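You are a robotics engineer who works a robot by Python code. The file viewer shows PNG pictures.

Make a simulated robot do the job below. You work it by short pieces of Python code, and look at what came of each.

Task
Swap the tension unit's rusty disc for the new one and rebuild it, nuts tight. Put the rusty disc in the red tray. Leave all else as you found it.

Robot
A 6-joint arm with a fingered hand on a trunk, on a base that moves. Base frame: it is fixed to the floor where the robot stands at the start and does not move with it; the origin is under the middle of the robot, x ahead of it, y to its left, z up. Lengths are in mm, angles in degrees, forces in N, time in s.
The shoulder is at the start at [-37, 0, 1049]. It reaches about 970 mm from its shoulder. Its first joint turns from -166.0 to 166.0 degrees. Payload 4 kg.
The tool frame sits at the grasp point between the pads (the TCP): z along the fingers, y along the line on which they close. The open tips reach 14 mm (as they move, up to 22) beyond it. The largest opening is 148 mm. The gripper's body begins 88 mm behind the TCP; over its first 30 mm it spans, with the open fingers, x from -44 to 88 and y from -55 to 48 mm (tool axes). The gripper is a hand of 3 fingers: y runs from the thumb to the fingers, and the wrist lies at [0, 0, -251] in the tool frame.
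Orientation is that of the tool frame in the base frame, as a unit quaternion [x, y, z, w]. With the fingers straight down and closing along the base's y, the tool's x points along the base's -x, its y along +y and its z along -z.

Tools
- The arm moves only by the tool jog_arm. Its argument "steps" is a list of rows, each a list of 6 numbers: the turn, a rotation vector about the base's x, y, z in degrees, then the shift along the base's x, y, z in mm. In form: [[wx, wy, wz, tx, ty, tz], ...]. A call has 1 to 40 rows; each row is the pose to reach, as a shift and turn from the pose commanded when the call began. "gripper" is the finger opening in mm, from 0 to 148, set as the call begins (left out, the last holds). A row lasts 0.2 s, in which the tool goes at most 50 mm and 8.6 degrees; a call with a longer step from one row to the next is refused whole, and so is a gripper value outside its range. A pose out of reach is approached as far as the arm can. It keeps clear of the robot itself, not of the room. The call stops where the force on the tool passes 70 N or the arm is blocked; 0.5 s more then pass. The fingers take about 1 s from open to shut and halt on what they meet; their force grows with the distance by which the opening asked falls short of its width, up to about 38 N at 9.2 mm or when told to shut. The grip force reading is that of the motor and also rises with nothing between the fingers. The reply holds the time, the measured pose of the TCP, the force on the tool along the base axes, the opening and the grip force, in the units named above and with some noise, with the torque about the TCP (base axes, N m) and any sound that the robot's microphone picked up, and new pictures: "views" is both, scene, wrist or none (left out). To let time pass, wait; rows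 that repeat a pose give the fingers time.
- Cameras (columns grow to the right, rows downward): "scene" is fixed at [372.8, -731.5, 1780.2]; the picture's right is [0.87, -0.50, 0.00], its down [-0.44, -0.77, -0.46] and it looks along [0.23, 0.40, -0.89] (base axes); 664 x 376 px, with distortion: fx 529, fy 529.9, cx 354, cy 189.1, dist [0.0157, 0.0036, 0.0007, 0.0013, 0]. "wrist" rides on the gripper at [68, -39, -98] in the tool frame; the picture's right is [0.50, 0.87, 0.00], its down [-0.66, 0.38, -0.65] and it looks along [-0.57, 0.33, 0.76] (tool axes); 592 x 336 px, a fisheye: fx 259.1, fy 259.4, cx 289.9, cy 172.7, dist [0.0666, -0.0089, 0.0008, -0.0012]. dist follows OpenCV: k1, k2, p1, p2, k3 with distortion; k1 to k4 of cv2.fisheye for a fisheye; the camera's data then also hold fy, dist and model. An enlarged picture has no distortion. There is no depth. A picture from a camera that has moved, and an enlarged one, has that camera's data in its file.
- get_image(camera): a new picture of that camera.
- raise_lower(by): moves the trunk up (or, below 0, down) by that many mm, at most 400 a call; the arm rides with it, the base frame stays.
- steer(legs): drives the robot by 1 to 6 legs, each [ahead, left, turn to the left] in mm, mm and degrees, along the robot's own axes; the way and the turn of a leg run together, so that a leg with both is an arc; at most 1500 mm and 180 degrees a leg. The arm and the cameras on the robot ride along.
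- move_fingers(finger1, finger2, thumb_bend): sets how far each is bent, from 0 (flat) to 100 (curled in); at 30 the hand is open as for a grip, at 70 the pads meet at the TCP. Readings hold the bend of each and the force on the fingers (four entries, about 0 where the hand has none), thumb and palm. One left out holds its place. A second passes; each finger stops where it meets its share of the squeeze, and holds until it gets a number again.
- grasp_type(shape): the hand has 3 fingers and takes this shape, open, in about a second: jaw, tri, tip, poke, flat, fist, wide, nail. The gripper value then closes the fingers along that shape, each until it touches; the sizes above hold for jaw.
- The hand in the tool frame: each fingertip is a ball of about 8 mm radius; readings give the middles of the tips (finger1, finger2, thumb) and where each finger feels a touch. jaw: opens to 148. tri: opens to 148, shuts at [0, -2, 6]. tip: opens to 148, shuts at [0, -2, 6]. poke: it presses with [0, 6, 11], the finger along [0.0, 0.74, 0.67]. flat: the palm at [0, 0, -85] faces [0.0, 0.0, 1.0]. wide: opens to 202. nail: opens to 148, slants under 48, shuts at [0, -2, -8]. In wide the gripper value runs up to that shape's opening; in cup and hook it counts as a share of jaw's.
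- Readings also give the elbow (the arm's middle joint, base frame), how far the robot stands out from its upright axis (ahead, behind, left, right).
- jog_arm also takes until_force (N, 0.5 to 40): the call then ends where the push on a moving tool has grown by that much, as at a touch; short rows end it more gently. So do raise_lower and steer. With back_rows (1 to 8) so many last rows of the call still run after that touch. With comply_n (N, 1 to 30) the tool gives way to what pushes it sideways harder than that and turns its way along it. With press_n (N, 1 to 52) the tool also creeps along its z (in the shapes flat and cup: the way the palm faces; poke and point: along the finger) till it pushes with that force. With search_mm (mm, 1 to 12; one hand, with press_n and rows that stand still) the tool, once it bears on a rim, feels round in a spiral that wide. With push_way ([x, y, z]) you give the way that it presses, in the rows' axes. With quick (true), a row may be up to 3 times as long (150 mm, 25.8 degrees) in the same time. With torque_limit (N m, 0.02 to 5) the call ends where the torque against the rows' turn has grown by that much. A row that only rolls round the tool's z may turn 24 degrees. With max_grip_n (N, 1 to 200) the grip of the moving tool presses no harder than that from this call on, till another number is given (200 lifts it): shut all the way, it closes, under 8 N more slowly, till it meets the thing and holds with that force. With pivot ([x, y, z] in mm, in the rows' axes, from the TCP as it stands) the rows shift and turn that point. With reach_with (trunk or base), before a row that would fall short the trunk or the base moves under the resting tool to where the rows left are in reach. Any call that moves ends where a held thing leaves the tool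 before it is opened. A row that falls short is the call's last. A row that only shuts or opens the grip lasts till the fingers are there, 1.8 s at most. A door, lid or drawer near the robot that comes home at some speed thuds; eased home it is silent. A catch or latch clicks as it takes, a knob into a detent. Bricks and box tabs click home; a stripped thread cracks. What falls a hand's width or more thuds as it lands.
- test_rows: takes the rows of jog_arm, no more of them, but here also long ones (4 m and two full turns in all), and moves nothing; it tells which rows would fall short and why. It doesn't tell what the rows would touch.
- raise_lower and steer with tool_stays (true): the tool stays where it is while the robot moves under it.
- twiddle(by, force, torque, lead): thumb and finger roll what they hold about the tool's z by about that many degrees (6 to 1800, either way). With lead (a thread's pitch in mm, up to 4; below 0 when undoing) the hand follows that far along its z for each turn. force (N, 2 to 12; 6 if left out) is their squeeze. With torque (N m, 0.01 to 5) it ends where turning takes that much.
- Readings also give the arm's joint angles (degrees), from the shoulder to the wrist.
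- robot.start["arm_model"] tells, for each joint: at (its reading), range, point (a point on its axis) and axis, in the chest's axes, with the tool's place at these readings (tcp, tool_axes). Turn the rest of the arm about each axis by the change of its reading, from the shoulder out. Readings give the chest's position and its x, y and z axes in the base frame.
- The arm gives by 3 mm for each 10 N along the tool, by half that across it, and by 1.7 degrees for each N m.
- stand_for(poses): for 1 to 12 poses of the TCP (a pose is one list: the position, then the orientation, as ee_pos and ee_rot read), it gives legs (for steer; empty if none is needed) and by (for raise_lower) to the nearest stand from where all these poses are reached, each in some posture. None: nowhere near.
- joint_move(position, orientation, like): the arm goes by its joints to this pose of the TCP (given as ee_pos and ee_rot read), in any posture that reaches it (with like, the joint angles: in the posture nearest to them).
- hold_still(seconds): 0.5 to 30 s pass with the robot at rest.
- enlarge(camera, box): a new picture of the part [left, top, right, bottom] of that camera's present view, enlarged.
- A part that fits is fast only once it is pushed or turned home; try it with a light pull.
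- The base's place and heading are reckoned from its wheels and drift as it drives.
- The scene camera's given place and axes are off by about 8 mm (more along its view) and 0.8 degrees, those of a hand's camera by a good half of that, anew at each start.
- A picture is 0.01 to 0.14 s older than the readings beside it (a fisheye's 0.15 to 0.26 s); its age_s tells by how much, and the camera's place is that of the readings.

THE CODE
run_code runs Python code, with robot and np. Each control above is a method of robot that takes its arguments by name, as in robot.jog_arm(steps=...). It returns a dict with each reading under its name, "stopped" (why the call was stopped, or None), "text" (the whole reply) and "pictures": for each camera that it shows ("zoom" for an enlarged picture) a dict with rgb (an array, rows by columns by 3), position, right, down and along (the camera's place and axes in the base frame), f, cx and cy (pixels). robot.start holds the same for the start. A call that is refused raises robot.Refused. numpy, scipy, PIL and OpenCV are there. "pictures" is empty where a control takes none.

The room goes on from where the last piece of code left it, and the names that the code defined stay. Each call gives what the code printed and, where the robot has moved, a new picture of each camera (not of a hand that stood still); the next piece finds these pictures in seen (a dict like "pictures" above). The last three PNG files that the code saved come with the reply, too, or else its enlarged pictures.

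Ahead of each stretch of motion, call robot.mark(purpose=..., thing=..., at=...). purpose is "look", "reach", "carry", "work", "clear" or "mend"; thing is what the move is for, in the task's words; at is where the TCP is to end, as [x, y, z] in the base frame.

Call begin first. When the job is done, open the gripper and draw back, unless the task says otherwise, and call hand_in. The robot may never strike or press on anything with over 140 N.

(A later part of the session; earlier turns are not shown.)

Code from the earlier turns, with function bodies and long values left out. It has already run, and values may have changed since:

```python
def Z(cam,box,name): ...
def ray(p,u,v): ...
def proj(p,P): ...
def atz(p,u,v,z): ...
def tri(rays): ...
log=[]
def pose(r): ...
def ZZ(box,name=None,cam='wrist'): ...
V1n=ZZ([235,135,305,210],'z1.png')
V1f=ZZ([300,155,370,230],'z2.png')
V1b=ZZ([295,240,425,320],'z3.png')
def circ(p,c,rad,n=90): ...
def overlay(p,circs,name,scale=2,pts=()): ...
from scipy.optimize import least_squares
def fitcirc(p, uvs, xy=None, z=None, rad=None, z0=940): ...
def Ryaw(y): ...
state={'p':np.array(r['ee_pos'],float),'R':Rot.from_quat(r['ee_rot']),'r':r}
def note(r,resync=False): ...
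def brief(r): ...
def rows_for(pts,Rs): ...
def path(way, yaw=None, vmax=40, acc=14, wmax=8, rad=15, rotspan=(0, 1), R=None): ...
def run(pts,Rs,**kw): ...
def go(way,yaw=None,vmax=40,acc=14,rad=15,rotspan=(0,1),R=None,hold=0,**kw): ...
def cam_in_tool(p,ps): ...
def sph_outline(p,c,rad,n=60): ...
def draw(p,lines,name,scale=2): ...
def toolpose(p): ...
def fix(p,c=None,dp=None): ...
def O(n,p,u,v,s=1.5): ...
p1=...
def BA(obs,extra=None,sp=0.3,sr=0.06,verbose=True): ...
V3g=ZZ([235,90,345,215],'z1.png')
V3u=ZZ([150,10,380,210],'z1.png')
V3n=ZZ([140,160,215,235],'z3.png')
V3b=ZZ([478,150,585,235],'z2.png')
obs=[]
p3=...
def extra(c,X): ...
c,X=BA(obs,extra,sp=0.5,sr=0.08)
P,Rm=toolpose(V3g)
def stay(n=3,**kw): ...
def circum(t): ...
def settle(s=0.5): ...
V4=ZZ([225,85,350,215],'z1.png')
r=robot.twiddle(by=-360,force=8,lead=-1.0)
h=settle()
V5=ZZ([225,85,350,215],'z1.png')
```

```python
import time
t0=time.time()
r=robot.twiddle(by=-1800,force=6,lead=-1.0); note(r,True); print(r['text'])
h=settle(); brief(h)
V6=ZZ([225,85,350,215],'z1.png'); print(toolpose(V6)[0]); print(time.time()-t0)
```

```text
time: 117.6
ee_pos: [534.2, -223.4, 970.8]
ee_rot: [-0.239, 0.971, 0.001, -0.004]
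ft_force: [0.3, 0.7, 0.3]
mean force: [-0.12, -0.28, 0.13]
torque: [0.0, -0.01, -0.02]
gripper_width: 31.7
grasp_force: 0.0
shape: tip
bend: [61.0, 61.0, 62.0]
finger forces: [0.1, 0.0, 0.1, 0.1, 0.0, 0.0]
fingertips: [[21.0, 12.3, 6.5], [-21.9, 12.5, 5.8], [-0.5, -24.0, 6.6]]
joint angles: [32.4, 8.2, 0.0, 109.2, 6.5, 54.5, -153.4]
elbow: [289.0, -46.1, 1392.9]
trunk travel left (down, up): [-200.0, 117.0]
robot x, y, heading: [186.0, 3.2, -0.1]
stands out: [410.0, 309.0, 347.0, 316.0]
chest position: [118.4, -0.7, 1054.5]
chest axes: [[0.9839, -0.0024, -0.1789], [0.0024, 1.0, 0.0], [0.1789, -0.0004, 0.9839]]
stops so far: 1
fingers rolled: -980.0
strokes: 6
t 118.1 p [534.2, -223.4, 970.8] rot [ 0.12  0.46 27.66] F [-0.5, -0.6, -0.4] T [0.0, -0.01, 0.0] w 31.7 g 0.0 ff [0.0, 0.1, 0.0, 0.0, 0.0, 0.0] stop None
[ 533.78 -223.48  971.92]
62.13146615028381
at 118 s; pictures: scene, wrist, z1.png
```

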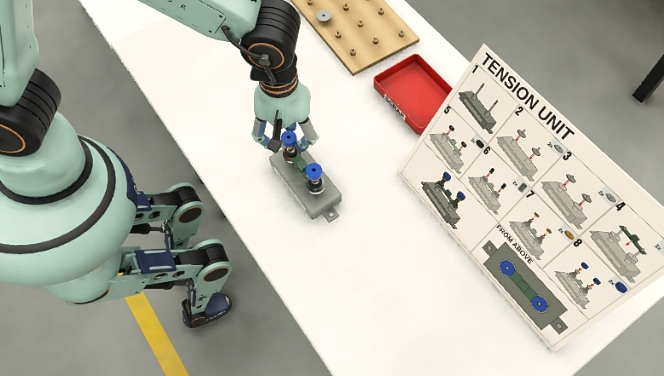

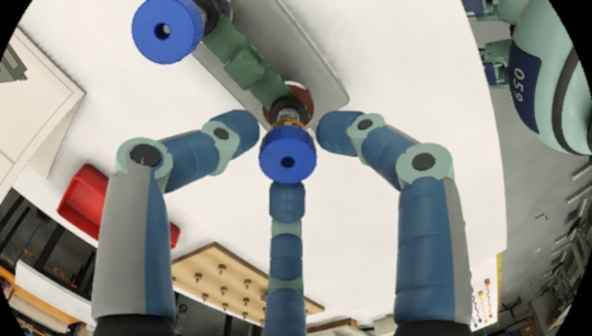

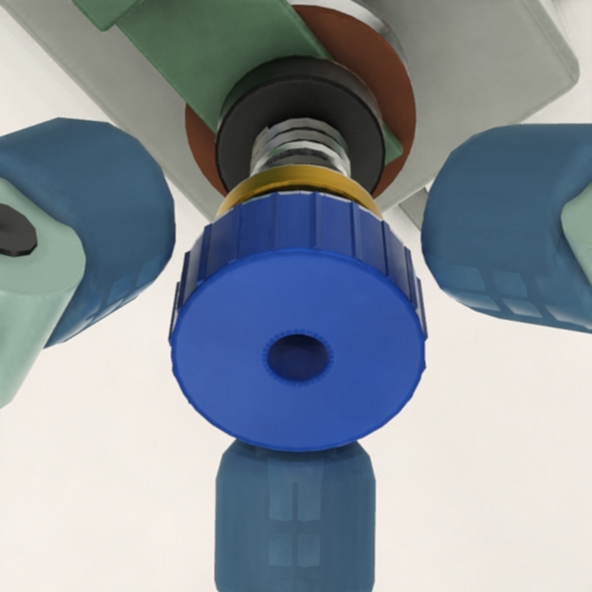

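```python
V6n=ZZ([125,0,215,80],'z1.png')
V6k=ZZ([205,20,305,120],'z2.png')
V6b=ZZ([170,235,330,336],'z3.png')
```

```text
at 118 s; pictures: z1.png, z2.png, z3.png
```

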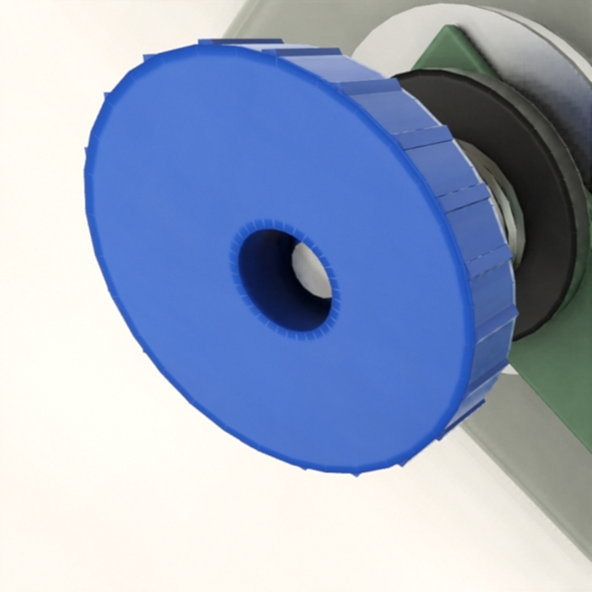

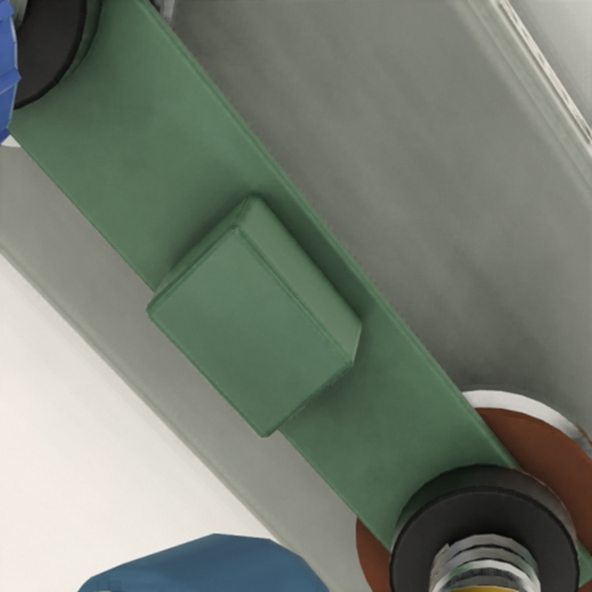

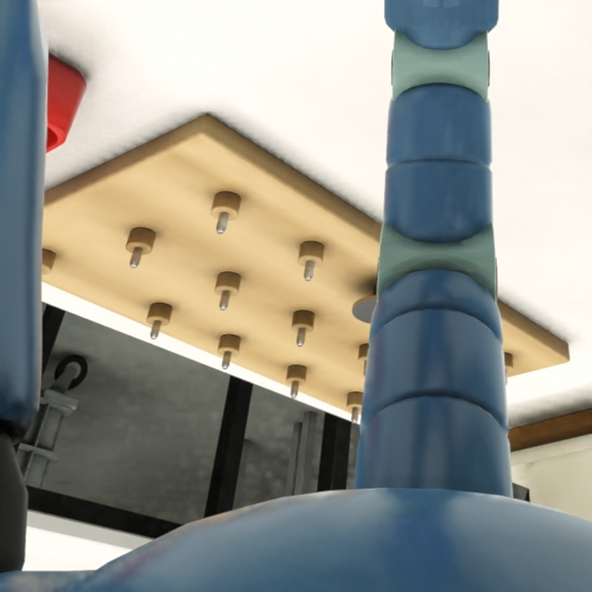

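```python
O('nutN',V6n,286,280)
O('k2',V6k,264,436,3);O('k3',V6k,148,310,3)
O('k1',V6k,353,363,3);O('k1',V1f,103,197,3)
O('k4',V6k,237,227,3);O('k4',V1n,513,325,3)
p6=dict(a0=(220,231),a1=(308,278),b0=(133,265),b1=(224,307),b2=(300,344),c1=(154,336),c2=(226,366),c3=(293,395))
for k in p6: O(k,V6b,*p6[k])
def extra(c,X):
    out=[(X['nutF'][2]-X['nutN'][2])/0.7]
    q=fix(V4,c);P,Rm=toolpose(V4);o,d=ray(q,292,353);o=Rm.T@(o-P);d=Rm.T@d
    zt=(Rm.T@(X['nutF']-P))[2]
    out+=list(((o+d*(zt-o[2])/d[2])[:2]-[0,-0.25])/0.5)
    return out
c,X=BA(obs,extra,sp=0.5,sr=0.08)
print(np.linalg.norm(X['nutF']-X['nutN']),np.linalg.norm(X['a3']-X['a0'])/3)
cal=c.copy()
r=robot.twiddle(by=-1800,force=6,lead=-1.0); note(r,True); print(r['text'])
h=settle(); brief(h)
V7=ZZ([225,85,350,215],'z1.png'); print(toolpose(V7)[0])
```

```text
cal [-0.76  2.09 -0.04  0.34 -0.17 -0.17] sd [0.82 0.73 3.   0.15 0.12 0.26] rms 0.27224761365510924
pose corr [[-0.07  0.04  0.02  0.01  0.    0.05]
 [-0.16  0.27 -0.28 -0.01  0.01  0.01]
 [ 0.25 -0.33 -0.11 -0.   -0.01 -0.06]]
a0 [772.25 -40.64 890.61] [3.07 2.38 3.77]
a1 [768.96  18.78 890.62] [3.19 2.88 3.77]
a2 [765.83  78.2  890.62] [3.41 3.46 3.78]
a3 [762.42 137.99 890.62] [3.53 4.09 3.78]
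b0 [831.64 -37.47 890.61] [3.62 2.57 3.77]
b1 [827.9   21.99 890.63] [3.73 3.03 3.77]
b2 [824.63  81.21 890.62] [3.84 3.56 3.78]
b3 [821.49 140.74 890.62] [4.06 4.18 3.78]
barc [ 522.91 -213.19  919.21] [0.74 0.69 3.3 ]
c1 [886.15  29.46 890.62] [4.26 3.24 3.77]
c2 [883.36  84.1  890.62] [4.4  3.72 3.78]
c3 [880.52 143.7  890.62] [4.54 4.3  3.78]
k1 [ 530.31 -255.49  933.33] [0.82 0.78 3.37]
k2 [ 543.04 -254.3   934.2 ] [0.65 0.64 3.21]
k3 [ 544.8  -271.28  933.85] [0.65 0.65 3.21]
k4 [ 531.64 -272.61  934.83] [0.76 0.69 3.31]
nutF [ 533.69 -223.82  969.24] [0.59 0.6  3.13]
nutN [ 541.41 -303.02  969.23] [0.58 0.66 3.11]
tab1 [ 516.86 -168.68  864.78] [0.98 1.06 3.66]
tab2 [ 539.43 -166.97  866.09] [1.12 1.11 3.7 ]
79.58131058512113 59.63233873103986
time: 134.9
ee_pos: [533.7, -223.7, 976.6]
ee_rot: [-0.24, 0.971, -0.001, -0.003]
ft_force: [-0.2, -0.6, -0.6]
torque: [0.03, 0.0, -0.01]
gripper_width: 21.2
grasp_force: 3.7
shape: tip
bend: [63.0, 64.0, 64.0]
finger forces: [4.5, 3.9, 0.0, 0.0, 4.8, 0.0]
fingertips: [[17.6, 9.8, 6.3], [-16.4, 9.8, 6.3], [-0.2, -18.8, 6.2]]
touch: [[11.8, 6.7, 6.2], [-11.1, 6.9, 5.6], [0.8, -13.6, 5.9]]
joint angles: [32.3, 7.8, 0.0, 108.8, 6.2, 55.1, -153.5]
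elbow: [287.4, -47.8, 1394.7]
trunk travel left (down, up): [-200.0, 117.0]
robot x, y, heading: [186.0, 3.2, -0.1]
stands out: [410.0, 309.0, 347.0, 316.0]
chest position: [118.5, -0.7, 1054.5]
chest axes: [[0.9839, -0.0024, -0.1789], [0.0024, 1.0, 0.0], [0.1789, -0.0004, 0.9839]]
stops so far: 1
fingers rolled: -180.0
strokes: 2
stopped: it has come off its thread and is still held
t 135.4 p [533.7, -223.6, 976.6] rot [-0.12  0.35 27.77] F [0.0, 0.1, 0.5] T [-0.01, -0.01, 0.04] w 21.2 g 3.6 ff [4.6, 4.0, 0.1, 0.0, 4.6, 0.1] stop None
[ 534.84 -223.68  976.79]
at 135 s; pictures: scene, wrist, z1.png
```

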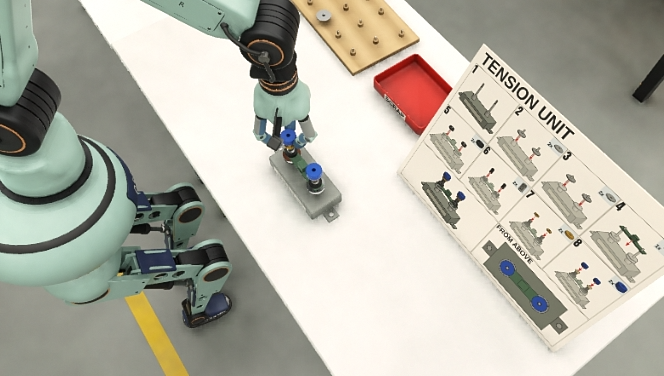

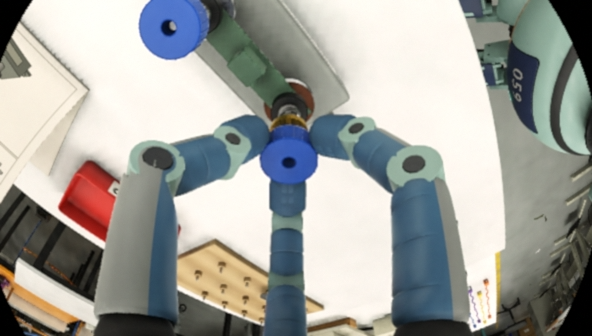

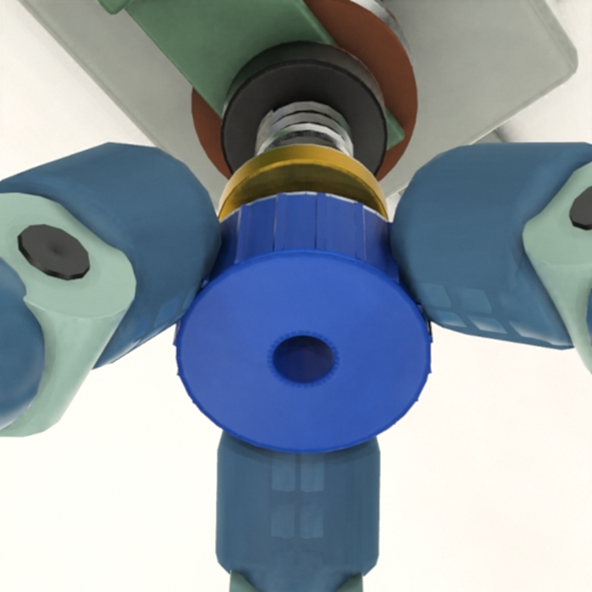

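```python
robot.mark(purpose='carry',thing='far nut to a peg of the parts board',at=[772,-41,893])
p=state['p'].copy()
r=go([[p[0],p[1],994],[700,-95,965],[772,-41,934]],yaw=33,rad=25)
h=settle(); brief(h); print(h['fingertips'],circum(h['fingertips']))
V8=ZZ([235,85,345,195],'z1.png'); print(toolpose(V8)[0])
V8w=ZZ([150,60,450,300],'z2.png')
```

```text
t 138.0 p [773.5, -39.3, 932.9] rot [-0.12  0.23 32.99] F [-0.6, 0.8, -0.6] T [0.0, 0.02, 0.01] w 22.1 g 3.3 ff [4.3, 3.9, 0.0, 0.1, 4.2, 0.0] stop None
t 138.5 p [773.3, -39.4, 933.0] rot [-0.12  0.12 32.99] F [0.2, 0.4, 0.2] T [0.01, 0.03, 0.02] w 22.1 g 3.5 ff [4.4, 3.7, 0.0, 0.0, 4.2, 0.0] stop None
[[16.8, 10.3, 5.8], [-16.4, 9.8, 6.3], [-0.2, -18.8, 6.2]] (array([0.35, 0.4 ]), np.float64(19.20477652052907))
[773.89 -40.1  933.88]
at 138 s; pictures: scene, wrist, z1.png, z2.png
```

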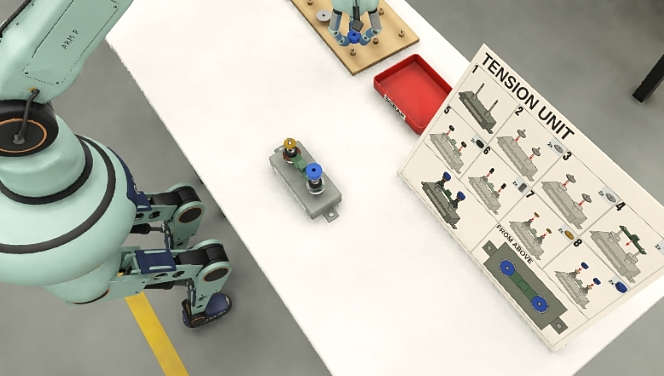

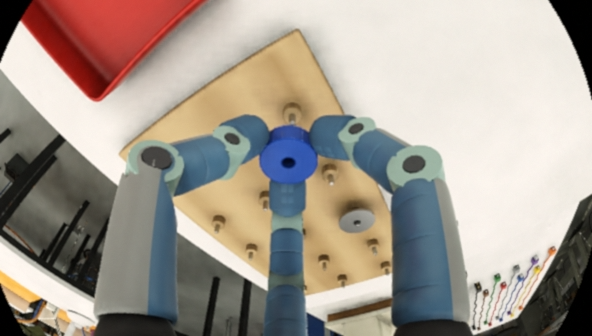

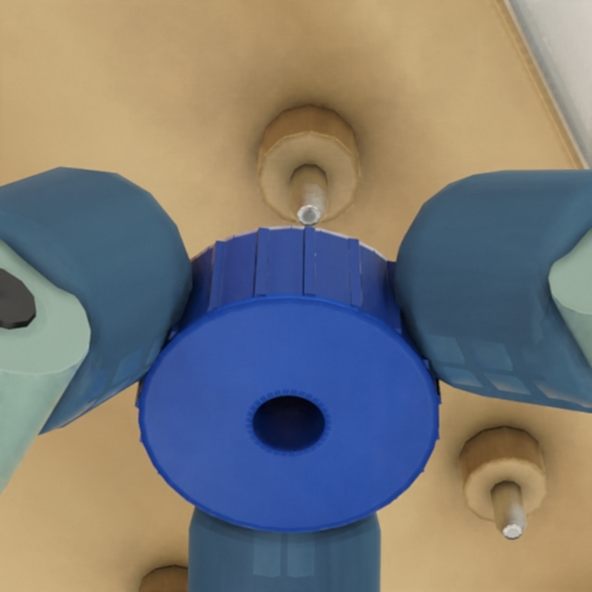

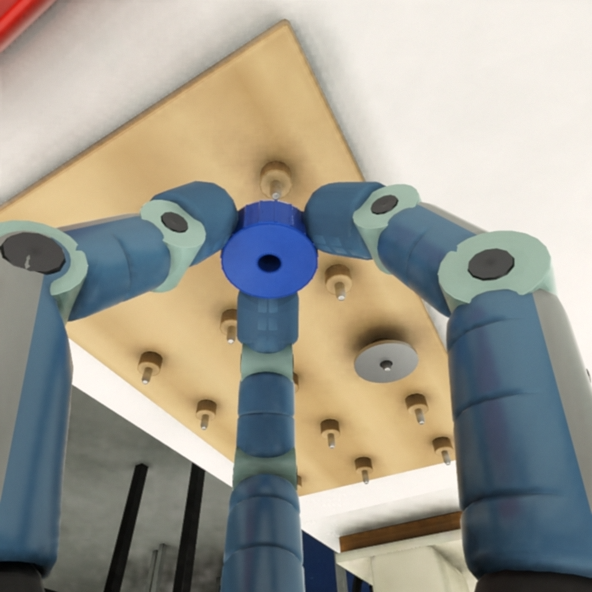

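```python
O('a0',V8,308,214);O('a1',V8,512,531)
for k,v in dict(a2=(388,367),a3=(421,421),a4=(447,462),b1=(230,340),b3=(331,444),b4=(364,481),c1=(145,380),c2=(203,427)).items(): O(k,V8w,*v,1.0)
O('a4',V1b,*p1['a4']);O('b4',V1b,*p1['b4'])
c,X=BA(obs,extra,sp=0.5,sr=0.08)
cal=c.copy()
print([round(np.linalg.norm(X['a%d'%(i+1)]-X['a%d'%i]),2) for i in range(4)])
def intool(p,u,v,zt):
    q=fix(p);P,Rm=toolpose(p);o,d=ray(q,u,v);o=Rm.T@(o-P);d=Rm.T@d
    return o+d*(zt-o[2])/d[2]
q=fix(V8)
A0=atz(q,308,214,X['a0'][2]); print('a0',A0,'tool',toolpose(V8)[0])
print('boss top',fitcirc(q,[(310,131),(258,178),(360,178),(272,146),(347,146),(275,211),(345,208)],xy=A0,z0=880))
print('boss bottom',fitcirc(q,[(310,105),(275,118),(346,118),(261,140),(358,142)],xy=A0,z0=873))
print('pin base',fitcirc(q,[(309,165),(291,180),(328,181),(296,170),(323,170)],xy=A0,z0=880))
nt=intool(V8,289,423,-1.3);print('nut top in tool',nt, toolpose(V8)[0]+toolpose(V8)[1]@nt)
print('nut top r',fitcirc(q,[(139,410),(290,295),(439,410),(290,533),(185,325),(395,325),(185,500),(395,500)],z=935.2))
```

```text
cal [-0.37  0.9   0.03  0.26 -0.29 -0.61] sd [0.8  0.62 3.   0.11 0.1  0.16] rms 0.3985293166579328
pose corr [[ 0.06 -0.53 -0.05 -0.03  0.01  0.01]
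 [-0.23  0.72 -0.25  0.    0.    0.02]
 [ 0.08  0.2  -0.28 -0.02  0.01 -0.1 ]
 [ 0.07 -0.26  0.14  0.06 -0.01  0.04]]
a0 [773.57 -36.16 889.25] [0.86 1.01 3.22]
a1 [769.86  24.1  889.28] [0.87 1.21 3.22]
a2 [765.33  83.03 889.3 ] [1.03 1.41 3.22]
a3 [762.14 143.77 889.26] [1.1  1.58 3.22]
a4 [758.51 203.67 889.24] [1.26 2.02 3.22]
b0 [833.76 -32.68 889.25] [1.46 1.4  3.23]
b1 [829.84  27.4  889.26] [1.17 1.4  3.23]
b2 [825.93  87.3  889.26] [1.47 1.64 3.23]
b3 [822.12 147.17 889.24] [1.33 1.79 3.23]
b4 [819.34 207.4  889.23] [1.5  2.35 3.23]
barc [ 522.56 -212.93  918.47] [0.75 0.76 3.27]
c1 [888.83  35.58 889.25] [1.43 1.57 3.23]
c2 [886.05  91.06 889.24] [1.44 1.72 3.23]
c3 [882.3  151.21 889.25] [1.73 1.95 3.23]
k1 [ 530.36 -255.44  932.67] [0.85 0.87 3.35]
k2 [ 543.13 -254.15  933.53] [0.71 0.74 3.18]
k3 [ 544.99 -271.2   933.22] [0.72 0.75 3.17]
k4 [ 531.78 -272.63  934.19] [0.82 0.8  3.29]
nutF [ 533.42 -223.53  968.7 ] [0.61 0.69 3.1 ]
nutN [ 541.73 -303.15  968.8 ] [0.67 0.78 3.09]
tab1 [ 516.23 -168.28  863.89] [0.92 1.07 3.59]
tab2 [ 538.92 -166.35  865.2 ] [1.07 1.11 3.62]
[np.float64(60.37), np.float64(59.1), np.float64(60.83), np.float64(60.01)]
a0 [773.44 -35.96 889.25] tool [773.89 -40.1  933.88]
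boss top (array([773.44, -35.96, 880.22,   6.39]), np.float64(0.16958468219878675))
boss bottom (array([773.44, -35.96, 873.18,   6.48]), np.float64(0.2621504243395787))
pin base (array([773.44, -35.96, 881.32,   2.35]), np.float64(0.20821875986951577))
nut top in tool [ 0.91 -0.05 -1.3 ] [773.15 -40.63 935.18]
nut top r (array([773.07, -40.72, 935.2 ,  14.05]), np.float64(0.24111642033524028))
at 138 s; pictures: none, as the robot has not moved
```

```python
def down_to(xy,z_fast,z_end,F=2,step=1.2,fast=5,**kw):
    # one call: blend to xy while sinking to z_fast, then small steps until touch
    p0=state['p']; n=max(2,int(np.ceil((p0[2]-z_fast)/fast)))
    pts=[]
    for i in range(1,n+1):
        u=i/n; g=min(1,u/0.6); g=g*g*(3-2*g)
        pts.append([*(p0[:2]+(np.array(xy)-p0[:2])*g),p0[2]+(z_fast-p0[2])*u])
    m=int(np.ceil((z_fast-z_end)/step))
    pts+=[[xy[0],xy[1],z] for z in np.linspace(z_fast,z_end,m+1)[1:]]
    return run(pts,[state['R']]*len(pts),until_force=F,**kw)
cmd_a0=state['p'][:2]+[0.35,4.7]; print(cmd_a0)
r=down_to(cmd_a0,899,891)
print(r['text'])
h=settle(); brief(h)
V9=ZZ([235,85,345,195],'z1.png'); print(toolpose(V9)[0])
```

```text
[772.35 -36.3 ]
t 141.4 p [771.8, -34.9, 896.1] rot [-0.12  0.12 32.99] F [-0.1, 0.2, 1.0] T [-0.02, 0.02, -0.02] w 22.2 g 4.0 ff [4.7, 4.3, 0.1, 0.1, 4.3, 0.0] stop stopped in row 12: the force on the tool changed by as much as was asked; the commanded pose now lies on the row's line, as far along as the tool got
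time: 141.4
ee_pos: [771.8, -34.9, 896.1]
ee_rot: [-0.284, 0.959, -0.001, -0.001]
ft_force: [-0.1, 0.2, 1.0]
torque: [-0.02, 0.02, -0.02]
gripper_width: 22.2
grasp_force: 4.0
shape: tip
bend: [63.0, 64.0, 64.0]
finger forces: [4.7, 4.3, 0.1, 0.1, 4.3, 0.0]
fingertips: [[17.4, 10.1, 5.1], [-15.6, 10.3, 6.5], [-0.2, -18.8, 6.2]]
touch: [[11.5, 7.3, 6.2], [-11.0, 7.1, 6.1], [-0.2, -12.8, 6.0]]
joint angles: [3.2, 37.4, 0.0, 69.9, 0.5, 62.4, -126.5]
elbow: [449.4, -16.4, 1269.2]
joints allow a turn about the tool's z of: [300.0, -40.0]
trunk travel left (down, up): [-200.0, 117.0]
robot x, y, heading: [186.0, 3.2, -0.1]
stands out: [637.0, 309.0, 347.0, 260.0]
chest position: [118.4, -0.7, 1054.5]
chest axes: [[0.9839, -0.0024, -0.1788], [0.0024, 1.0, 0.0], [0.1788, -0.0004, 0.9839]]
stops so far: 1
stopped in row 12: the force on the tool changed by as much as was asked; the commanded pose now lies on the row's line, as far along as the tool got
t 141.9 p [771.8, -35.0, 895.9] rot [-0.12  0.12 32.99] F [0.0, -0.9, 0.1] T [-0.01, 0.02, -0.01] w 22.9 g 3.6 ff [4.1, 4.0, 0.0, 0.0, 4.3, 0.1] stop None
[774.53 -35.83 895.61]
at 142 s; pictures: scene, wrist, z1.png
```

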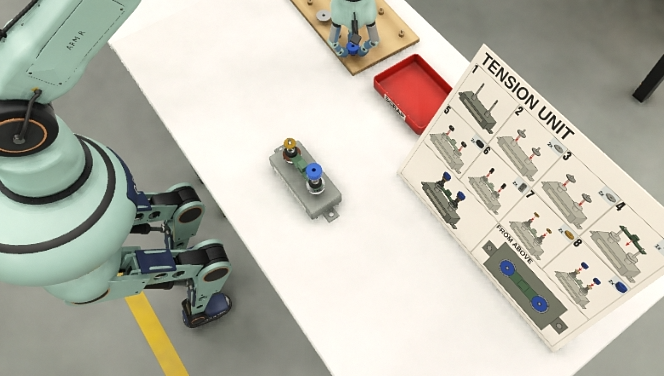

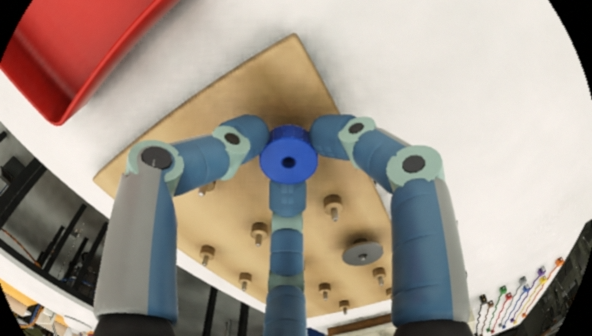

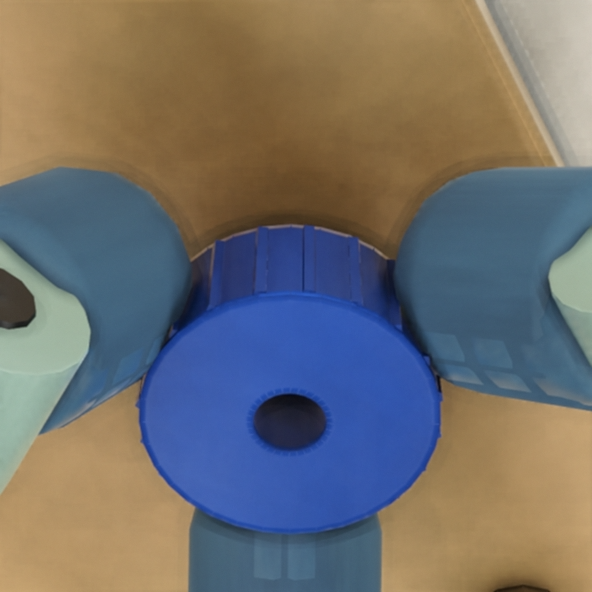

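```python
state['p']=np.array([*cmd_a0,895.8]); state['R']=Ryaw(33)
def run(pts,Rs,**kw):
    p0=state['p'].copy()
    r=robot.jog_arm(steps=rows_for(pts,Rs),**kw)
    state['r']=r; log.append({k:v for k,v in r.items() if k!='pictures'})
    if r['stopped'] and 'lies on the row' in r['stopped']:
        import re
        k=int(re.search(r'row (\d+)',r['stopped']).group(1))-1
        a=np.array(pts[k-1] if k>0 else p0,float); b=np.array(pts[k],float); m=np.array(r['ee_pos'])
        if abs(b[2]-a[2])>0.2 and np.linalg.norm((b-a)[:2])<1e-3: state['p']=np.array([b[0],b[1],m[2]])
        else:
            t=np.clip((m-a)@(b-a)/max((b-a)@(b-a),1e-9),0,1); state['p']=a+t*(b-a)
        state['R']=Rs[k]
    elif r['stopped']: state['p'],state['R']=pose(r)
    else: state['p'],state['R']=np.array(pts[-1],float),Rs[-1]
    brief(r); return r
q=fix(V1n); Pn=atz(q,266,468,968.8); print(Pn)
for n,pts,z0 in [('nut top',[(152,460),(265,385),(379,470),(270,544),(190,522),(345,520),(200,400),(340,408)],970),
 ('nut bottom',[(265,321),(200,337),(330,335),(166,372),(372,378)],958),
 ('washer bottom',[(275,297),(225,308),(330,313),(198,335),(357,345)],950),
 ('spring bottom',[(287,222),(250,234),(322,233),(237,255),(335,255)],935),
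 ('spacer top',[(288,185),(205,248),(372,258),(230,205),(350,210),(222,293),(345,300)],935),
 ('spacer bottom',[(295,156),(240,170),(350,177),(211,205),(374,215)],928),
 ('updisc top',[(290,116),(176,205),(205,150),(385,152),(186,240),(345,125)],925),
 ('updisc edge bottom',[(290,104),(205,137),(385,139),(345,112)],922),
 ('lowdisc edge top',[(295,81),(210,112),(385,117),(350,92)],918),
 ('lowdisc edge bottom',[(297,71),(210,102),(385,105),(350,81)],916)]:
    print(n,fitcirc(q,pts,xy=Pn,z0=z0))
q=fix(V7); PF=np.array([533.5,-223.6])
print('washer bottom',fitcirc(q,[(303,144),(250,158),(355,160),(225,190),(383,193)],rad=11,z0=950))
print('washer top',fitcirc(q,[(303,165),(250,179),(355,180),(222,210),(386,212)],rad=11,z0=953))
print('washer bottom',fitcirc(q,[(303,144),(250,158),(355,160),(225,190),(383,193)],xy=PF,z0=950))
print('washer top',fitcirc(q,[(303,165),(250,179),(355,180),(222,210),(386,212)],xy=PF,z0=953))
S1=ZZ([265,125,340,200],'z1.png','scene')
```

```text
[ 541.59 -302.51  968.8 ]
nut top (array([ 541.59, -302.51,  968.73,   13.91]), np.float64(0.5773022327462698))
nut bottom (array([ 541.59, -302.51,  957.14,   13.94]), np.float64(0.4233041443240957))
washer bottom (array([ 541.59, -302.51,  949.08,   10.89]), np.float64(0.05554737495517692))
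spring bottom (array([ 541.59, -302.51,  928.87,    6.89]), np.float64(0.23158460356508037))
spacer top (array([ 541.59, -302.51,  927.32,   11.72]), np.float64(0.5169587228410037))
spacer bottom (array([ 541.59, -302.51,  920.35,   11.66]), np.float64(0.23027749337316905))
updisc top (array([ 541.59, -302.51,  917.66,   16.63]), np.float64(0.7679845038859678))
updisc edge bottom (array([ 541.59, -302.51,  913.52,   15.96]), np.float64(0.3687190684667243))
lowdisc edge top (array([ 541.59, -302.51,  908.23,   16.01]), np.float64(0.19304441794811744))
lowdisc edge bottom (array([ 541.59, -302.51,  906.14,   16.32]), np.float64(0.23254986334032424))
washer bottom (array([ 534.74, -223.  ,  947.14,   11.  ]), np.float64(0.1657556779776499))
washer top (array([ 533.61, -224.69,  956.25,   11.  ]), np.float64(0.0842926771977961))
washer bottom (array([ 533.5 , -223.6 ,  949.21,   10.9 ]), np.float64(0.6597361279087792))
washer top (array([ 533.5 , -223.6 ,  955.11,   11.21]), np.float64(0.6016023268279067))
at 142 s; pictures: z1.png
```

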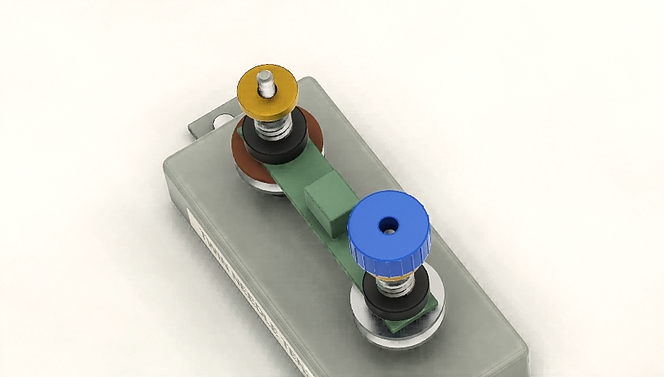

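```python
def release(w,n=2):
    return stay(n,gripper=w)
robot.mark(purpose='clear',thing='far nut on its peg',at=[772,-36,925])
release(42)
robot.mark(purpose='reach',thing='far brass washer',at=[533.5,-223.6,957])
p=state['p'].copy()
r=go([[p[0],p[1],935],[600,-172,992],[533.5,-223.6,990]],rad=25)
h=settle(); brief(h)
V10=ZZ([245,75,335,165],'z1.png'); print(toolpose(V10)[0])
S1=ZZ([330,30,380,70],'z2.png','scene')
```

```text
t 143.1 p [771.8, -35.0, 895.8] rot [-0.12  0.12 32.99] F [-0.6, -0.2, 0.0] T [0.03, -0.02, 0.01] w 41.3 g 0.1 ff [0.0, 0.0, 0.0, 0.0, 0.0, 0.0] stop None
t 145.8 p [533.6, -222.2, 989.4] rot [-0.12 -0.12 32.99] F [0.7, -0.4, -0.1] T [0.01, 0.0, 0.03] w 41.3 g 0.1 ff [0.0, 0.1, 0.0, 0.0, 0.0, 0.1] stop None
t 146.3 p [533.6, -222.1, 989.5] rot [-0.12  0.12 32.99] F [0.8, 0.8, 0.9] T [0.01, 0.02, -0.01] w 41.3 g 0.1 ff [0.0, 0.0, 0.1, 0.1, 0.0, 0.0] stop None
[ 535.58 -222.95  989.38]
at 146 s; pictures: scene, wrist, z1.png, z2.png
```

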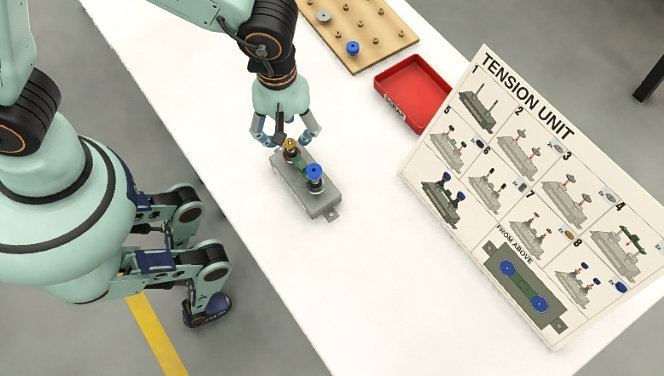

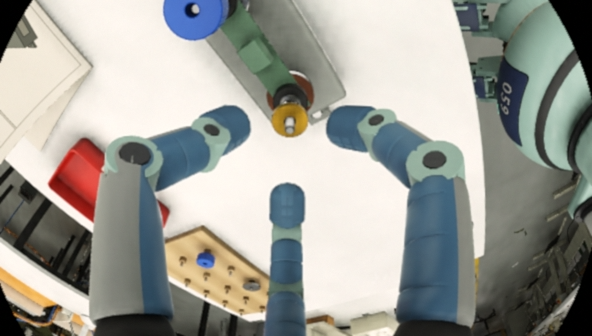

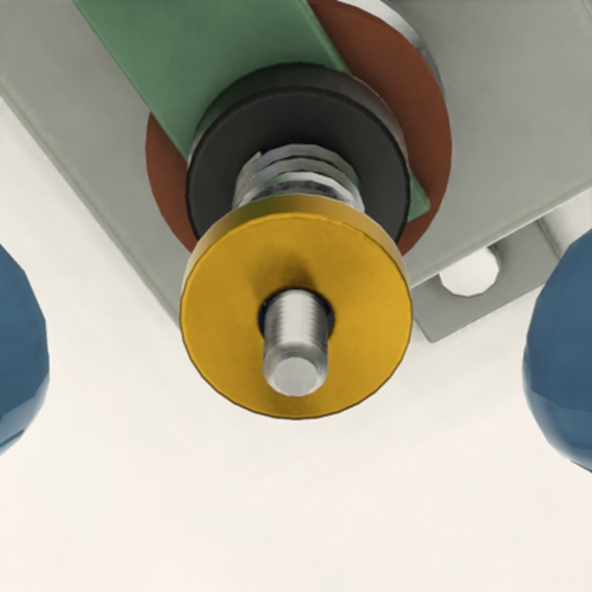

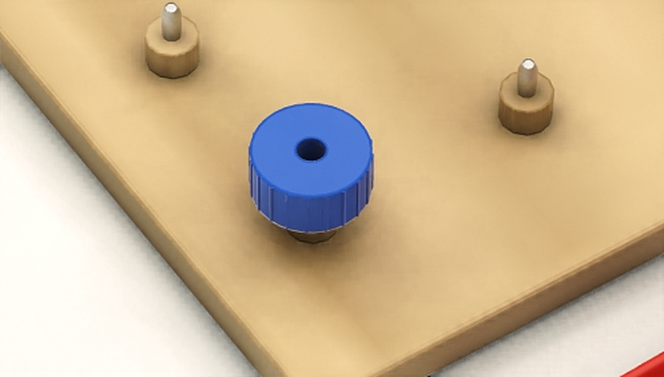

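```python
def edge_refine(p,c,rad,span=6,angles=None,sign=0):
    # strongest colour edge along the normals of a projected horizontal circle
    from scipy.ndimage import map_coordinates,gaussian_filter
    im=np.stack([gaussian_filter(p['rgb'][...,k].astype(float),1.0) for k in range(3)],-1)
    out=[]
    for t in (np.radians(angles) if angles is not None else np.linspace(0,2*np.pi,48,endpoint=False)):
        e=np.array([np.cos(t),np.sin(t),0]); a=proj(p,np.array(c)+rad*e); b=proj(p,np.array(c)+(rad+0.1)*e)
        n=(b-a)/np.linalg.norm(b-a); s=np.arange(-span,span+.01,0.25); uv=a+s[:,None]*n
        if uv.min()<1 or uv[:,0].max()>im.shape[1]-2 or uv[:,1].max()>im.shape[0]-2: continue
        v=np.stack([map_coordinates(im[...,k],[uv[:,1],uv[:,0]],order=1) for k in range(3)],-1)
        g=np.linalg.norm(np.gradient(v,axis=0),axis=1); out.append(uv[g.argmax()])
    return np.array(out)
q=fix(V10); T=toolpose(V10)[0]
pts=[(297,212),(182,315),(412,318),(297,419),(215,242),(380,244),(213,387),(380,390)]
w,e=fitcirc(q,pts,rad=11,z0=953);print('washer top by size',w,e,w[:3]-T)
w,e=fitcirc(q,pts,z=953);print('washer top z=953',w,e,w[:3]-T)
print('washer bottom',fitcirc(q,[(297,194),(235,210),(360,211),(197,247),(398,248)],xy=w[:2],z0=949))
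print('hole',fitcirc(q,[(297,287),(258,322),(335,322),(268,298),(325,298)],z=953))
for z in (961,962,963,964): print('tip',atz(q,295,376,z))
print('spacer top',fitcirc(q,[(300,87),(188,190),(410,190),(220,118),(380,118),(195,228),(402,228)],z=927.3))
print('spacer top',fitcirc(q,[(300,87),(188,190),(410,190),(220,118),(380,118),(195,228),(402,228)],xy=w[:2],z0=927))
print('rust top',fitcirc(q,[(146,150),(452,150),(160,213),(435,213),(425,62),(375,14),(190,247)],xy=w[:2],z0=917))
print('rust top',fitcirc(q,[(146,150),(452,150),(160,213),(435,213),(425,62),(375,14),(190,247)],z=916.5))
```

```text
washer top by size [ 534.41 -223.26  951.62   11.  ] 0.137400142683882 [ -1.17  -0.31 -37.76]
washer top z=953 [ 534.05 -223.96  953.     10.89] 0.13541947338998028 [ -1.53  -1.01 -36.38]
washer bottom (array([ 534.05, -223.96,  949.25,   10.9 ]), np.float64(0.028013034078183452))
hole (array([ 534.14, -223.91,  953.  ,    3.61]), np.float64(0.010307724817069541))
tip [ 534.65 -223.05  961.  ]
tip [ 534.37 -223.59  962.  ]
tip [ 534.09 -224.14  963.  ]
tip [ 533.81 -224.69  964.  ]
spacer top (array([ 533.9 , -224.25,  927.3 ,   11.71]), np.float64(0.11478411326663718))
spacer top (array([ 534.05, -223.96,  926.61,   11.76]), np.float64(0.11979809200223279))
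rust top (array([ 534.05, -223.96,  916.26,   17.05]), np.float64(0.3518735165604845))
rust top (array([ 534.08, -224.21,  916.5 ,   17.04]), np.float64(0.25865592909088164))
at 146 s; pictures: none, as the robot has not moved
```

```python
def grip(F=4,n=2):
    r=stay(n,gripper=0,max_grip_n=F)
    print(' tips',r['fingertips'],'centre',circum(r['fingertips']),'touch',r.get('touch')); return r
cmdF=np.array([532.3,-224.2])
r=go([[*cmdF,957.4]],vmax=15,acc=7)
r=grip(4)
V11=ZZ([235,95,345,205],'z1.png'); print(toolpose(V11)[0])
```

```text
t 147.6 p [533.1, -225.4, 956.5] rot [ 0.    0.12 32.99] F [-0.9, 0.4, -0.6] T [-0.01, 0.04, 0.01] w 41.3 g 0.0 ff [0.0, 0.0, 0.1, 0.0, 0.1, 0.0] stop None
t 149.2 p [533.1, -225.6, 956.7] rot [-0.12  0.12 32.99] F [0.5, -1.7, -0.6] T [0.02, 0.0, 0.0] w 15.6 g 4.1 ff [4.3, 3.9, 0.0, 0.1, 4.5, 0.0] stop None
 tips [[13.4, 8.5, 5.7], [-15.8, 9.1, 5.7], [-0.5, -15.3, 6.4]] centre (array([-1.36,  1.16]), np.float64(16.48184324447756)) touch [[8.8, 6.0, 5.5], [-10.8, 6.9, 5.5], [-1.2, -8.9, 6.5]]
[ 533.53 -224.85  956.7 ]
at 149 s; pictures: scene, wrist, z1.png
```

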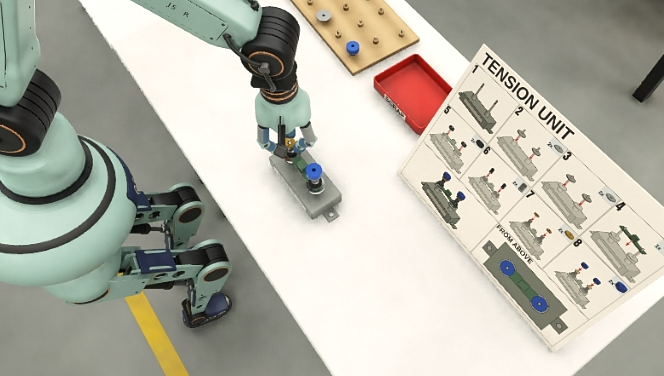

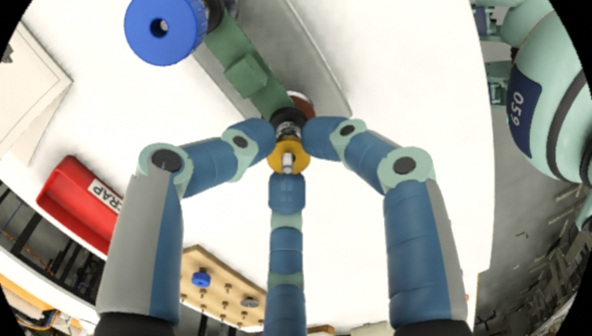

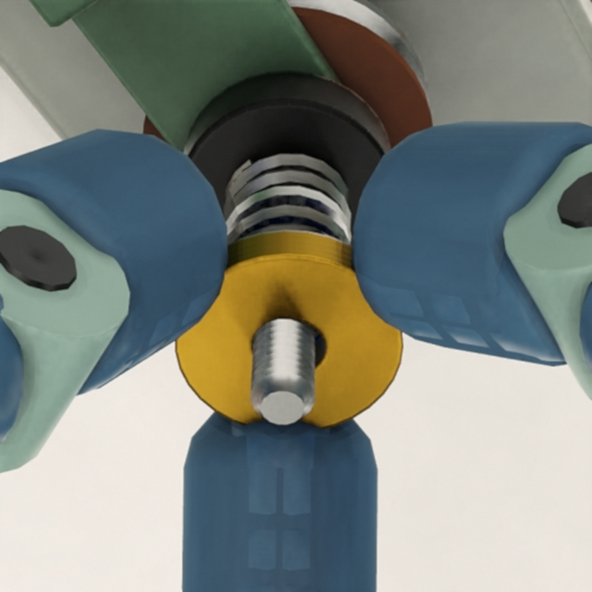

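```python
q=fix(V11); T=toolpose(V11)[0]
print('tip rel',atz(q,282,407,963)-T)
w,e=fitcirc(q,[(290,253),(176,345),(403,345),(215,412),(362,413),(240,262),(340,262)],rad=10.9,z0=953);print('washer',w,e,w[:3]-T)
print('spacer',fitcirc(q,[(292,101),(220,125),(362,127),(195,155),(385,155)],z=927)[0][:3]-T)
robot.mark(purpose='carry',thing='far washer to a peg',at=[769,24,889])
p=state['p'].copy()
r=go([[p[0]+0.3,p[1]+1.0,990],[700,-45,960],[768.5,23.5,925]],rad=14,acc=10)
h=settle(); brief(h); print(h['fingertips'],circum(h['fingertips']))
V12=ZZ([235,85,345,195],'z1.png'); print(toolpose(V12)[0])
```

```text
tip rel [-0.09 -0.45  6.3 ]
washer [ 533.52 -223.9   952.77   10.9 ] 0.06991167811887244 [-0.01  0.96 -3.93]
spacer [ -0.43  -0.18 -29.7 ]
t 152.3 p [769.5, 24.7, 923.9] rot [-0.12  0.12 32.99] F [0.0, -1.2, -0.1] T [0.0, 0.0, 0.0] w 15.5 g 3.9 ff [4.4, 4.4, 0.0, 0.0, 3.7, 0.0] stop None
t 152.8 p [769.5, 24.3, 924.0] rot [-0.12  0.12 32.99] F [-0.5, 0.2, 0.9] T [-0.01, -0.02, -0.01] w 15.5 g 3.9 ff [4.3, 4.4, 0.0, 0.0, 3.6, 0.0] stop None
[[14.2, 9.4, 6.0], [-16.7, 9.7, 5.9], [0.9, -13.5, 6.0]] (array([-1.31,  3.1 ]), np.float64(16.74414040991463))
[769.44  23.69 925.46]
at 153 s; pictures: scene, wrist, z1.png
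```

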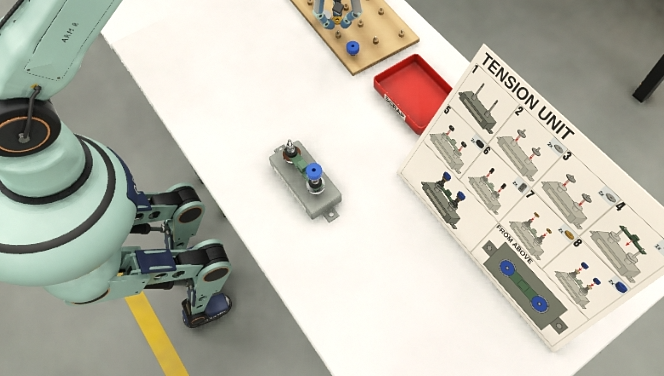

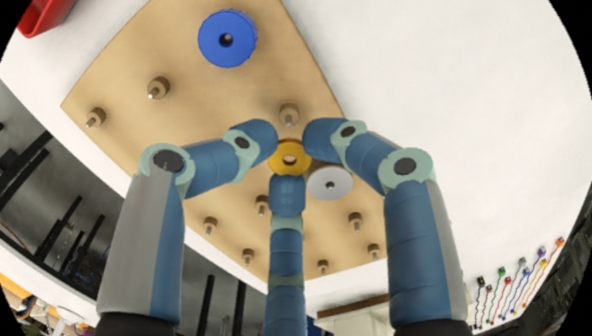

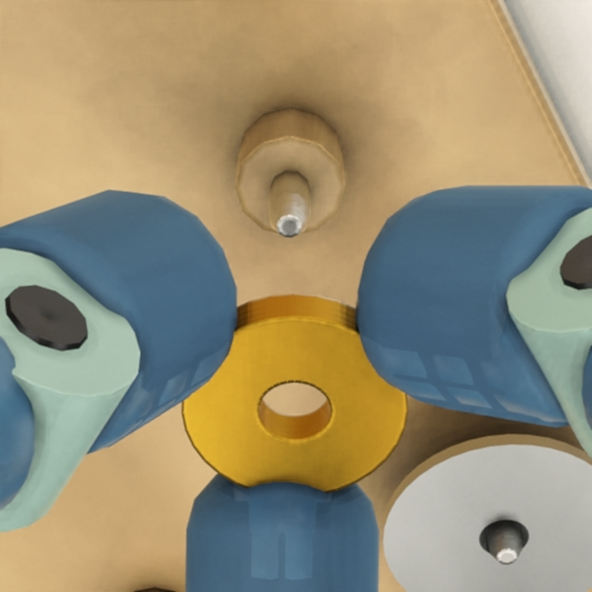

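```python
def fit_auto(q,c0,rad,angles,z=None,span=5,fixr=True):
    c=np.array(c0,float)
    for it in range(3):
        pts=edge_refine(q,c,rad,span=span if it==0 else 3,angles=angles)
        def res(x):
            zz=x[2] if z is None else z; rr=rad if z is None else x[2]
            return [np.hypot(*(atz(q,u,v,zz)[:2]-x[:2]))-rr for u,v in pts]
        s=least_squares(res,[c[0],c[1],c[2] if z is None else rad],loss='soft_l1',f_scale=0.05)
        if z is None: c=s.x.copy()
        else: c=np.array([s.x[0],s.x[1],z]); rad=s.x[2]
    return c,rad,np.median(np.abs(s.fun))
q=fix(V12); T=toolpose(V12)[0]
w,e=fitcirc(q,[(295,315),(183,408),(407,408),(222,477),(362,478),(245,324),(345,325)],rad=10.9,z0=921);print('washer',w,e,w[:3]-T)
hc=atz(q,295,410,w[2]); print('hole',hc-T)
pin=atz(q,289,225,T[2]-925.0+889.25); print('pin',pin-T)
print('boss',fitcirc(q,[(290,139),(236,183),(345,183),(250,153),(330,153),(255,220),(327,220)],rad=6.39,z0=880)[0][:3]-T)
d=(pin-hc)[:2]; print(d)
cmd_a1=state['p'][:2]+d
r=down_to(cmd_a1,893,884.5)
print(cmd_a1)
h=settle(); brief(h)
V13=ZZ([235,95,345,205],'z1.png'); print(toolpose(V13)[0])
```

```text
washer [769.02  24.79 922.88  10.9 ] 0.26446051260880843 [-0.42  1.1  -2.59]
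hole [-0.53  1.06 -2.59]
pin [ -0.04  -0.04 -35.75]
boss [  0.01   0.22 -45.12]
[ 0.5 -1.1]
t 156.1 p [768.7, 22.2, 887.1] rot [-0.12  0.12 32.99] F [0.9, -0.2, 1.9] T [0.0, 0.0, 0.02] w 15.8 g 3.7 ff [3.5, 3.7, 0.0, 0.1, 2.8, 0.1] stop stopped in row 14: the force on the tool changed by as much as was asked; the commanded pose now lies on the row's line, as far along as the tool got
[769.   22.4]
t 156.6 p [768.6, 22.1, 887.1] rot [-0.12  0.12 32.99] F [-0.2, 0.9, 0.2] T [-0.02, 0.02, 0.01] w 15.8 g 2.7 ff [3.5, 3.8, 0.1, 0.0, 2.8, 0.0] stop None
[770.12  22.91 888.33]
at 157 s; pictures: scene, wrist, z1.png
```

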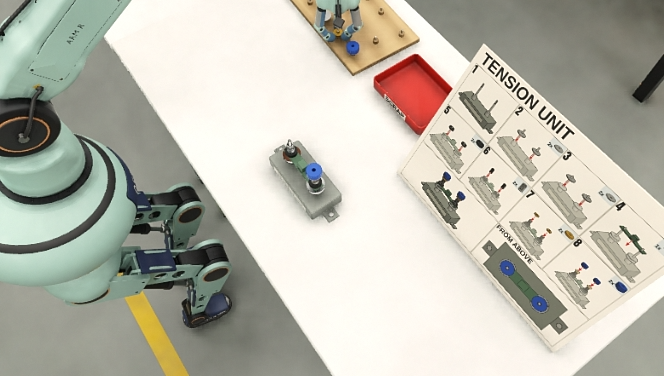

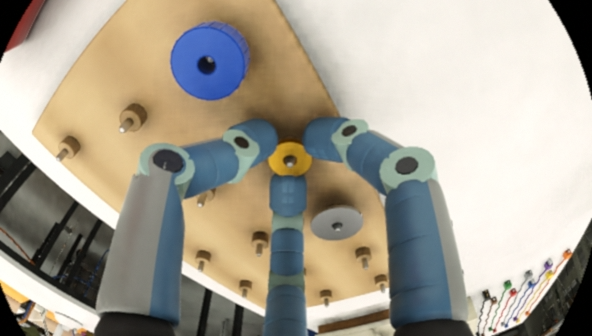

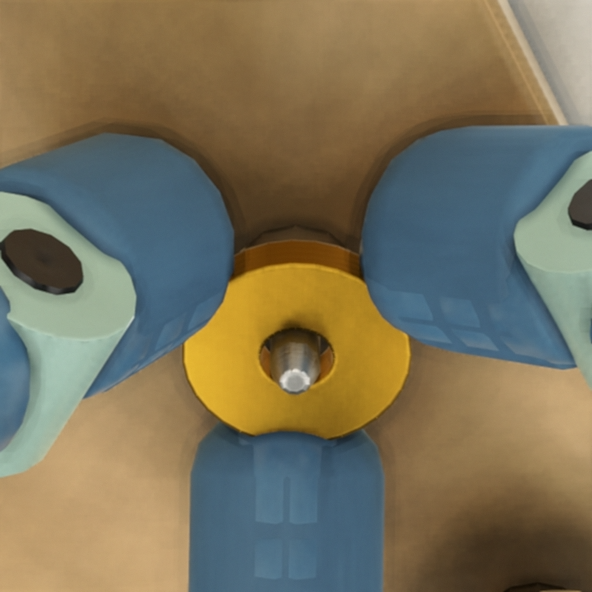

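```python
cmdF=np.array([532.4,-224.0])
robot.mark(purpose='clear',thing='far washer on its peg',at=[769,22,925])
release(34)
robot.mark(purpose='reach',thing='far spring',at=[*cmdF,947])
p=state['p'].copy()
r=go([[p[0],p[1],935],[590,-165,996],[*cmdF,996],[*cmdF,947]],rad=18)
r=grip(4)
V14=ZZ([235,95,345,205],'z1.png'); print(toolpose(V14)[0])
```

```text
t 157.9 p [768.7, 22.1, 886.6] rot [-0.12  0.12 32.99] F [0.8, -0.3, 0.4] T [-0.03, 0.01, 0.0] w 34.1 g 0.0 ff [0.2, 0.0, 0.1, 0.1, 0.1, 0.0] stop None
t 161.2 p [532.1, -223.9, 946.5] rot [-0.12  0.12 32.99] F [0.0, -0.1, -0.9] T [0.01, 0.0, -0.04] w 33.6 g 0.1 ff [0.0, 0.1, 0.1, 0.1, 0.0, 0.0] stop None
t 162.7 p [532.2, -223.9, 946.6] rot [-0.12  0.12 32.99] F [0.7, 0.2, 0.4] T [0.01, 0.01, -0.02] w 8.2 g 3.0 ff [2.7, 3.6, 0.0, 0.1, 3.8, 0.1] stop None
 tips [[11.6, 6.5, 5.8], [-11.6, 7.1, 6.5], [-0.8, -11.3, 5.6]] centre (array([-0.14,  1.46]), np.float64(12.775195638984112)) touch [[5.0, 5.4, 6.7], [-8.0, 4.2, 6.0], [-1.2, -4.8, 6.0]]
[ 532.68 -222.49  947.56]
at 163 s; pictures: scene, wrist, z1.png
```

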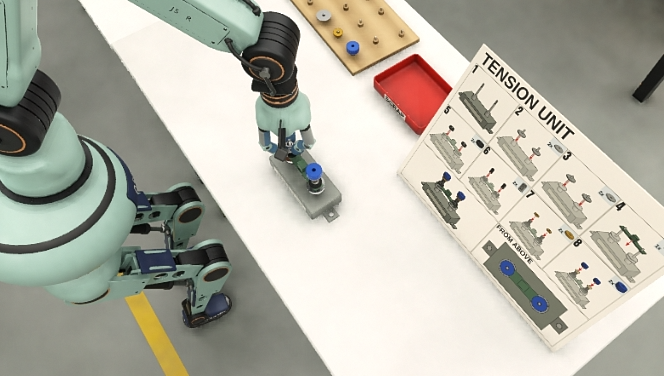

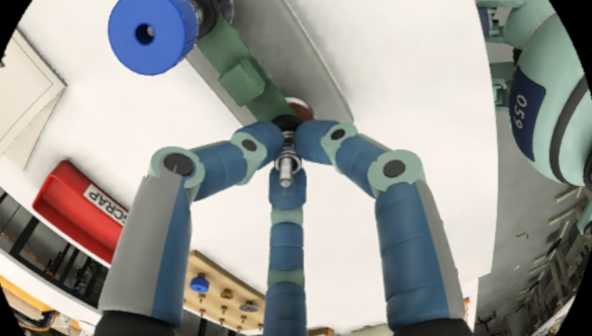

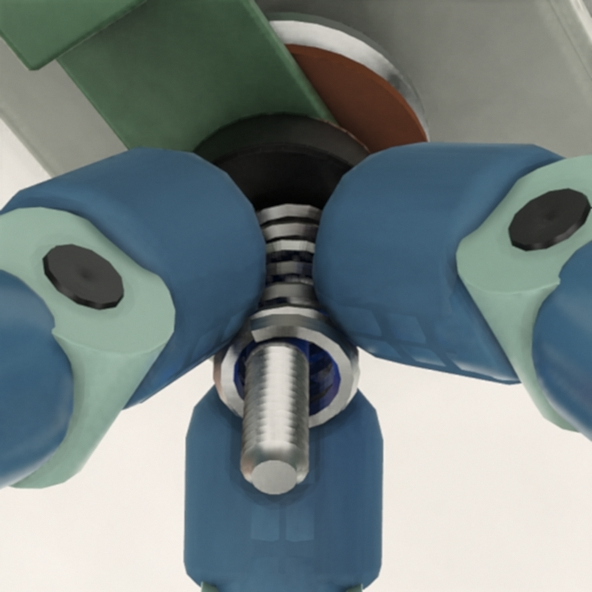

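```python
cmd_a3=np.array([761.4,142.3])
robot.mark(purpose='carry',thing='far spring to a peg',at=[*cmd_a3,901])
p=state['p'].copy()
r=go([[p[0],p[1],1003],[710,60,965],[*cmd_a3,932]],rad=14,acc=10)
h=settle(); brief(h)
V15=ZZ([235,85,345,195],'z1.png'); print(toolpose(V15)[0])
```

```text
t 166.6 p [761.4, 142.8, 932.4] rot [-0.12  0.12 32.99] F [-1.1, 0.3, 0.1] T [0.01, 0.01, 0.01] w 8.7 g 4.6 ff [2.7, 4.5, 0.1, 0.0, 4.2, 0.1] stop None
t 167.1 p [761.5, 142.9, 932.3] rot [-0.12  0.12 32.99] F [0.9, 0.3, -0.3] T [0.05, 0.01, -0.03] w 8.7 g 4.4 ff [2.8, 4.5, 0.1, 0.0, 4.3, 0.1] stop None
[762.94 142.63 933.42]
at 167 s; pictures: scene, wrist, z1.png
```

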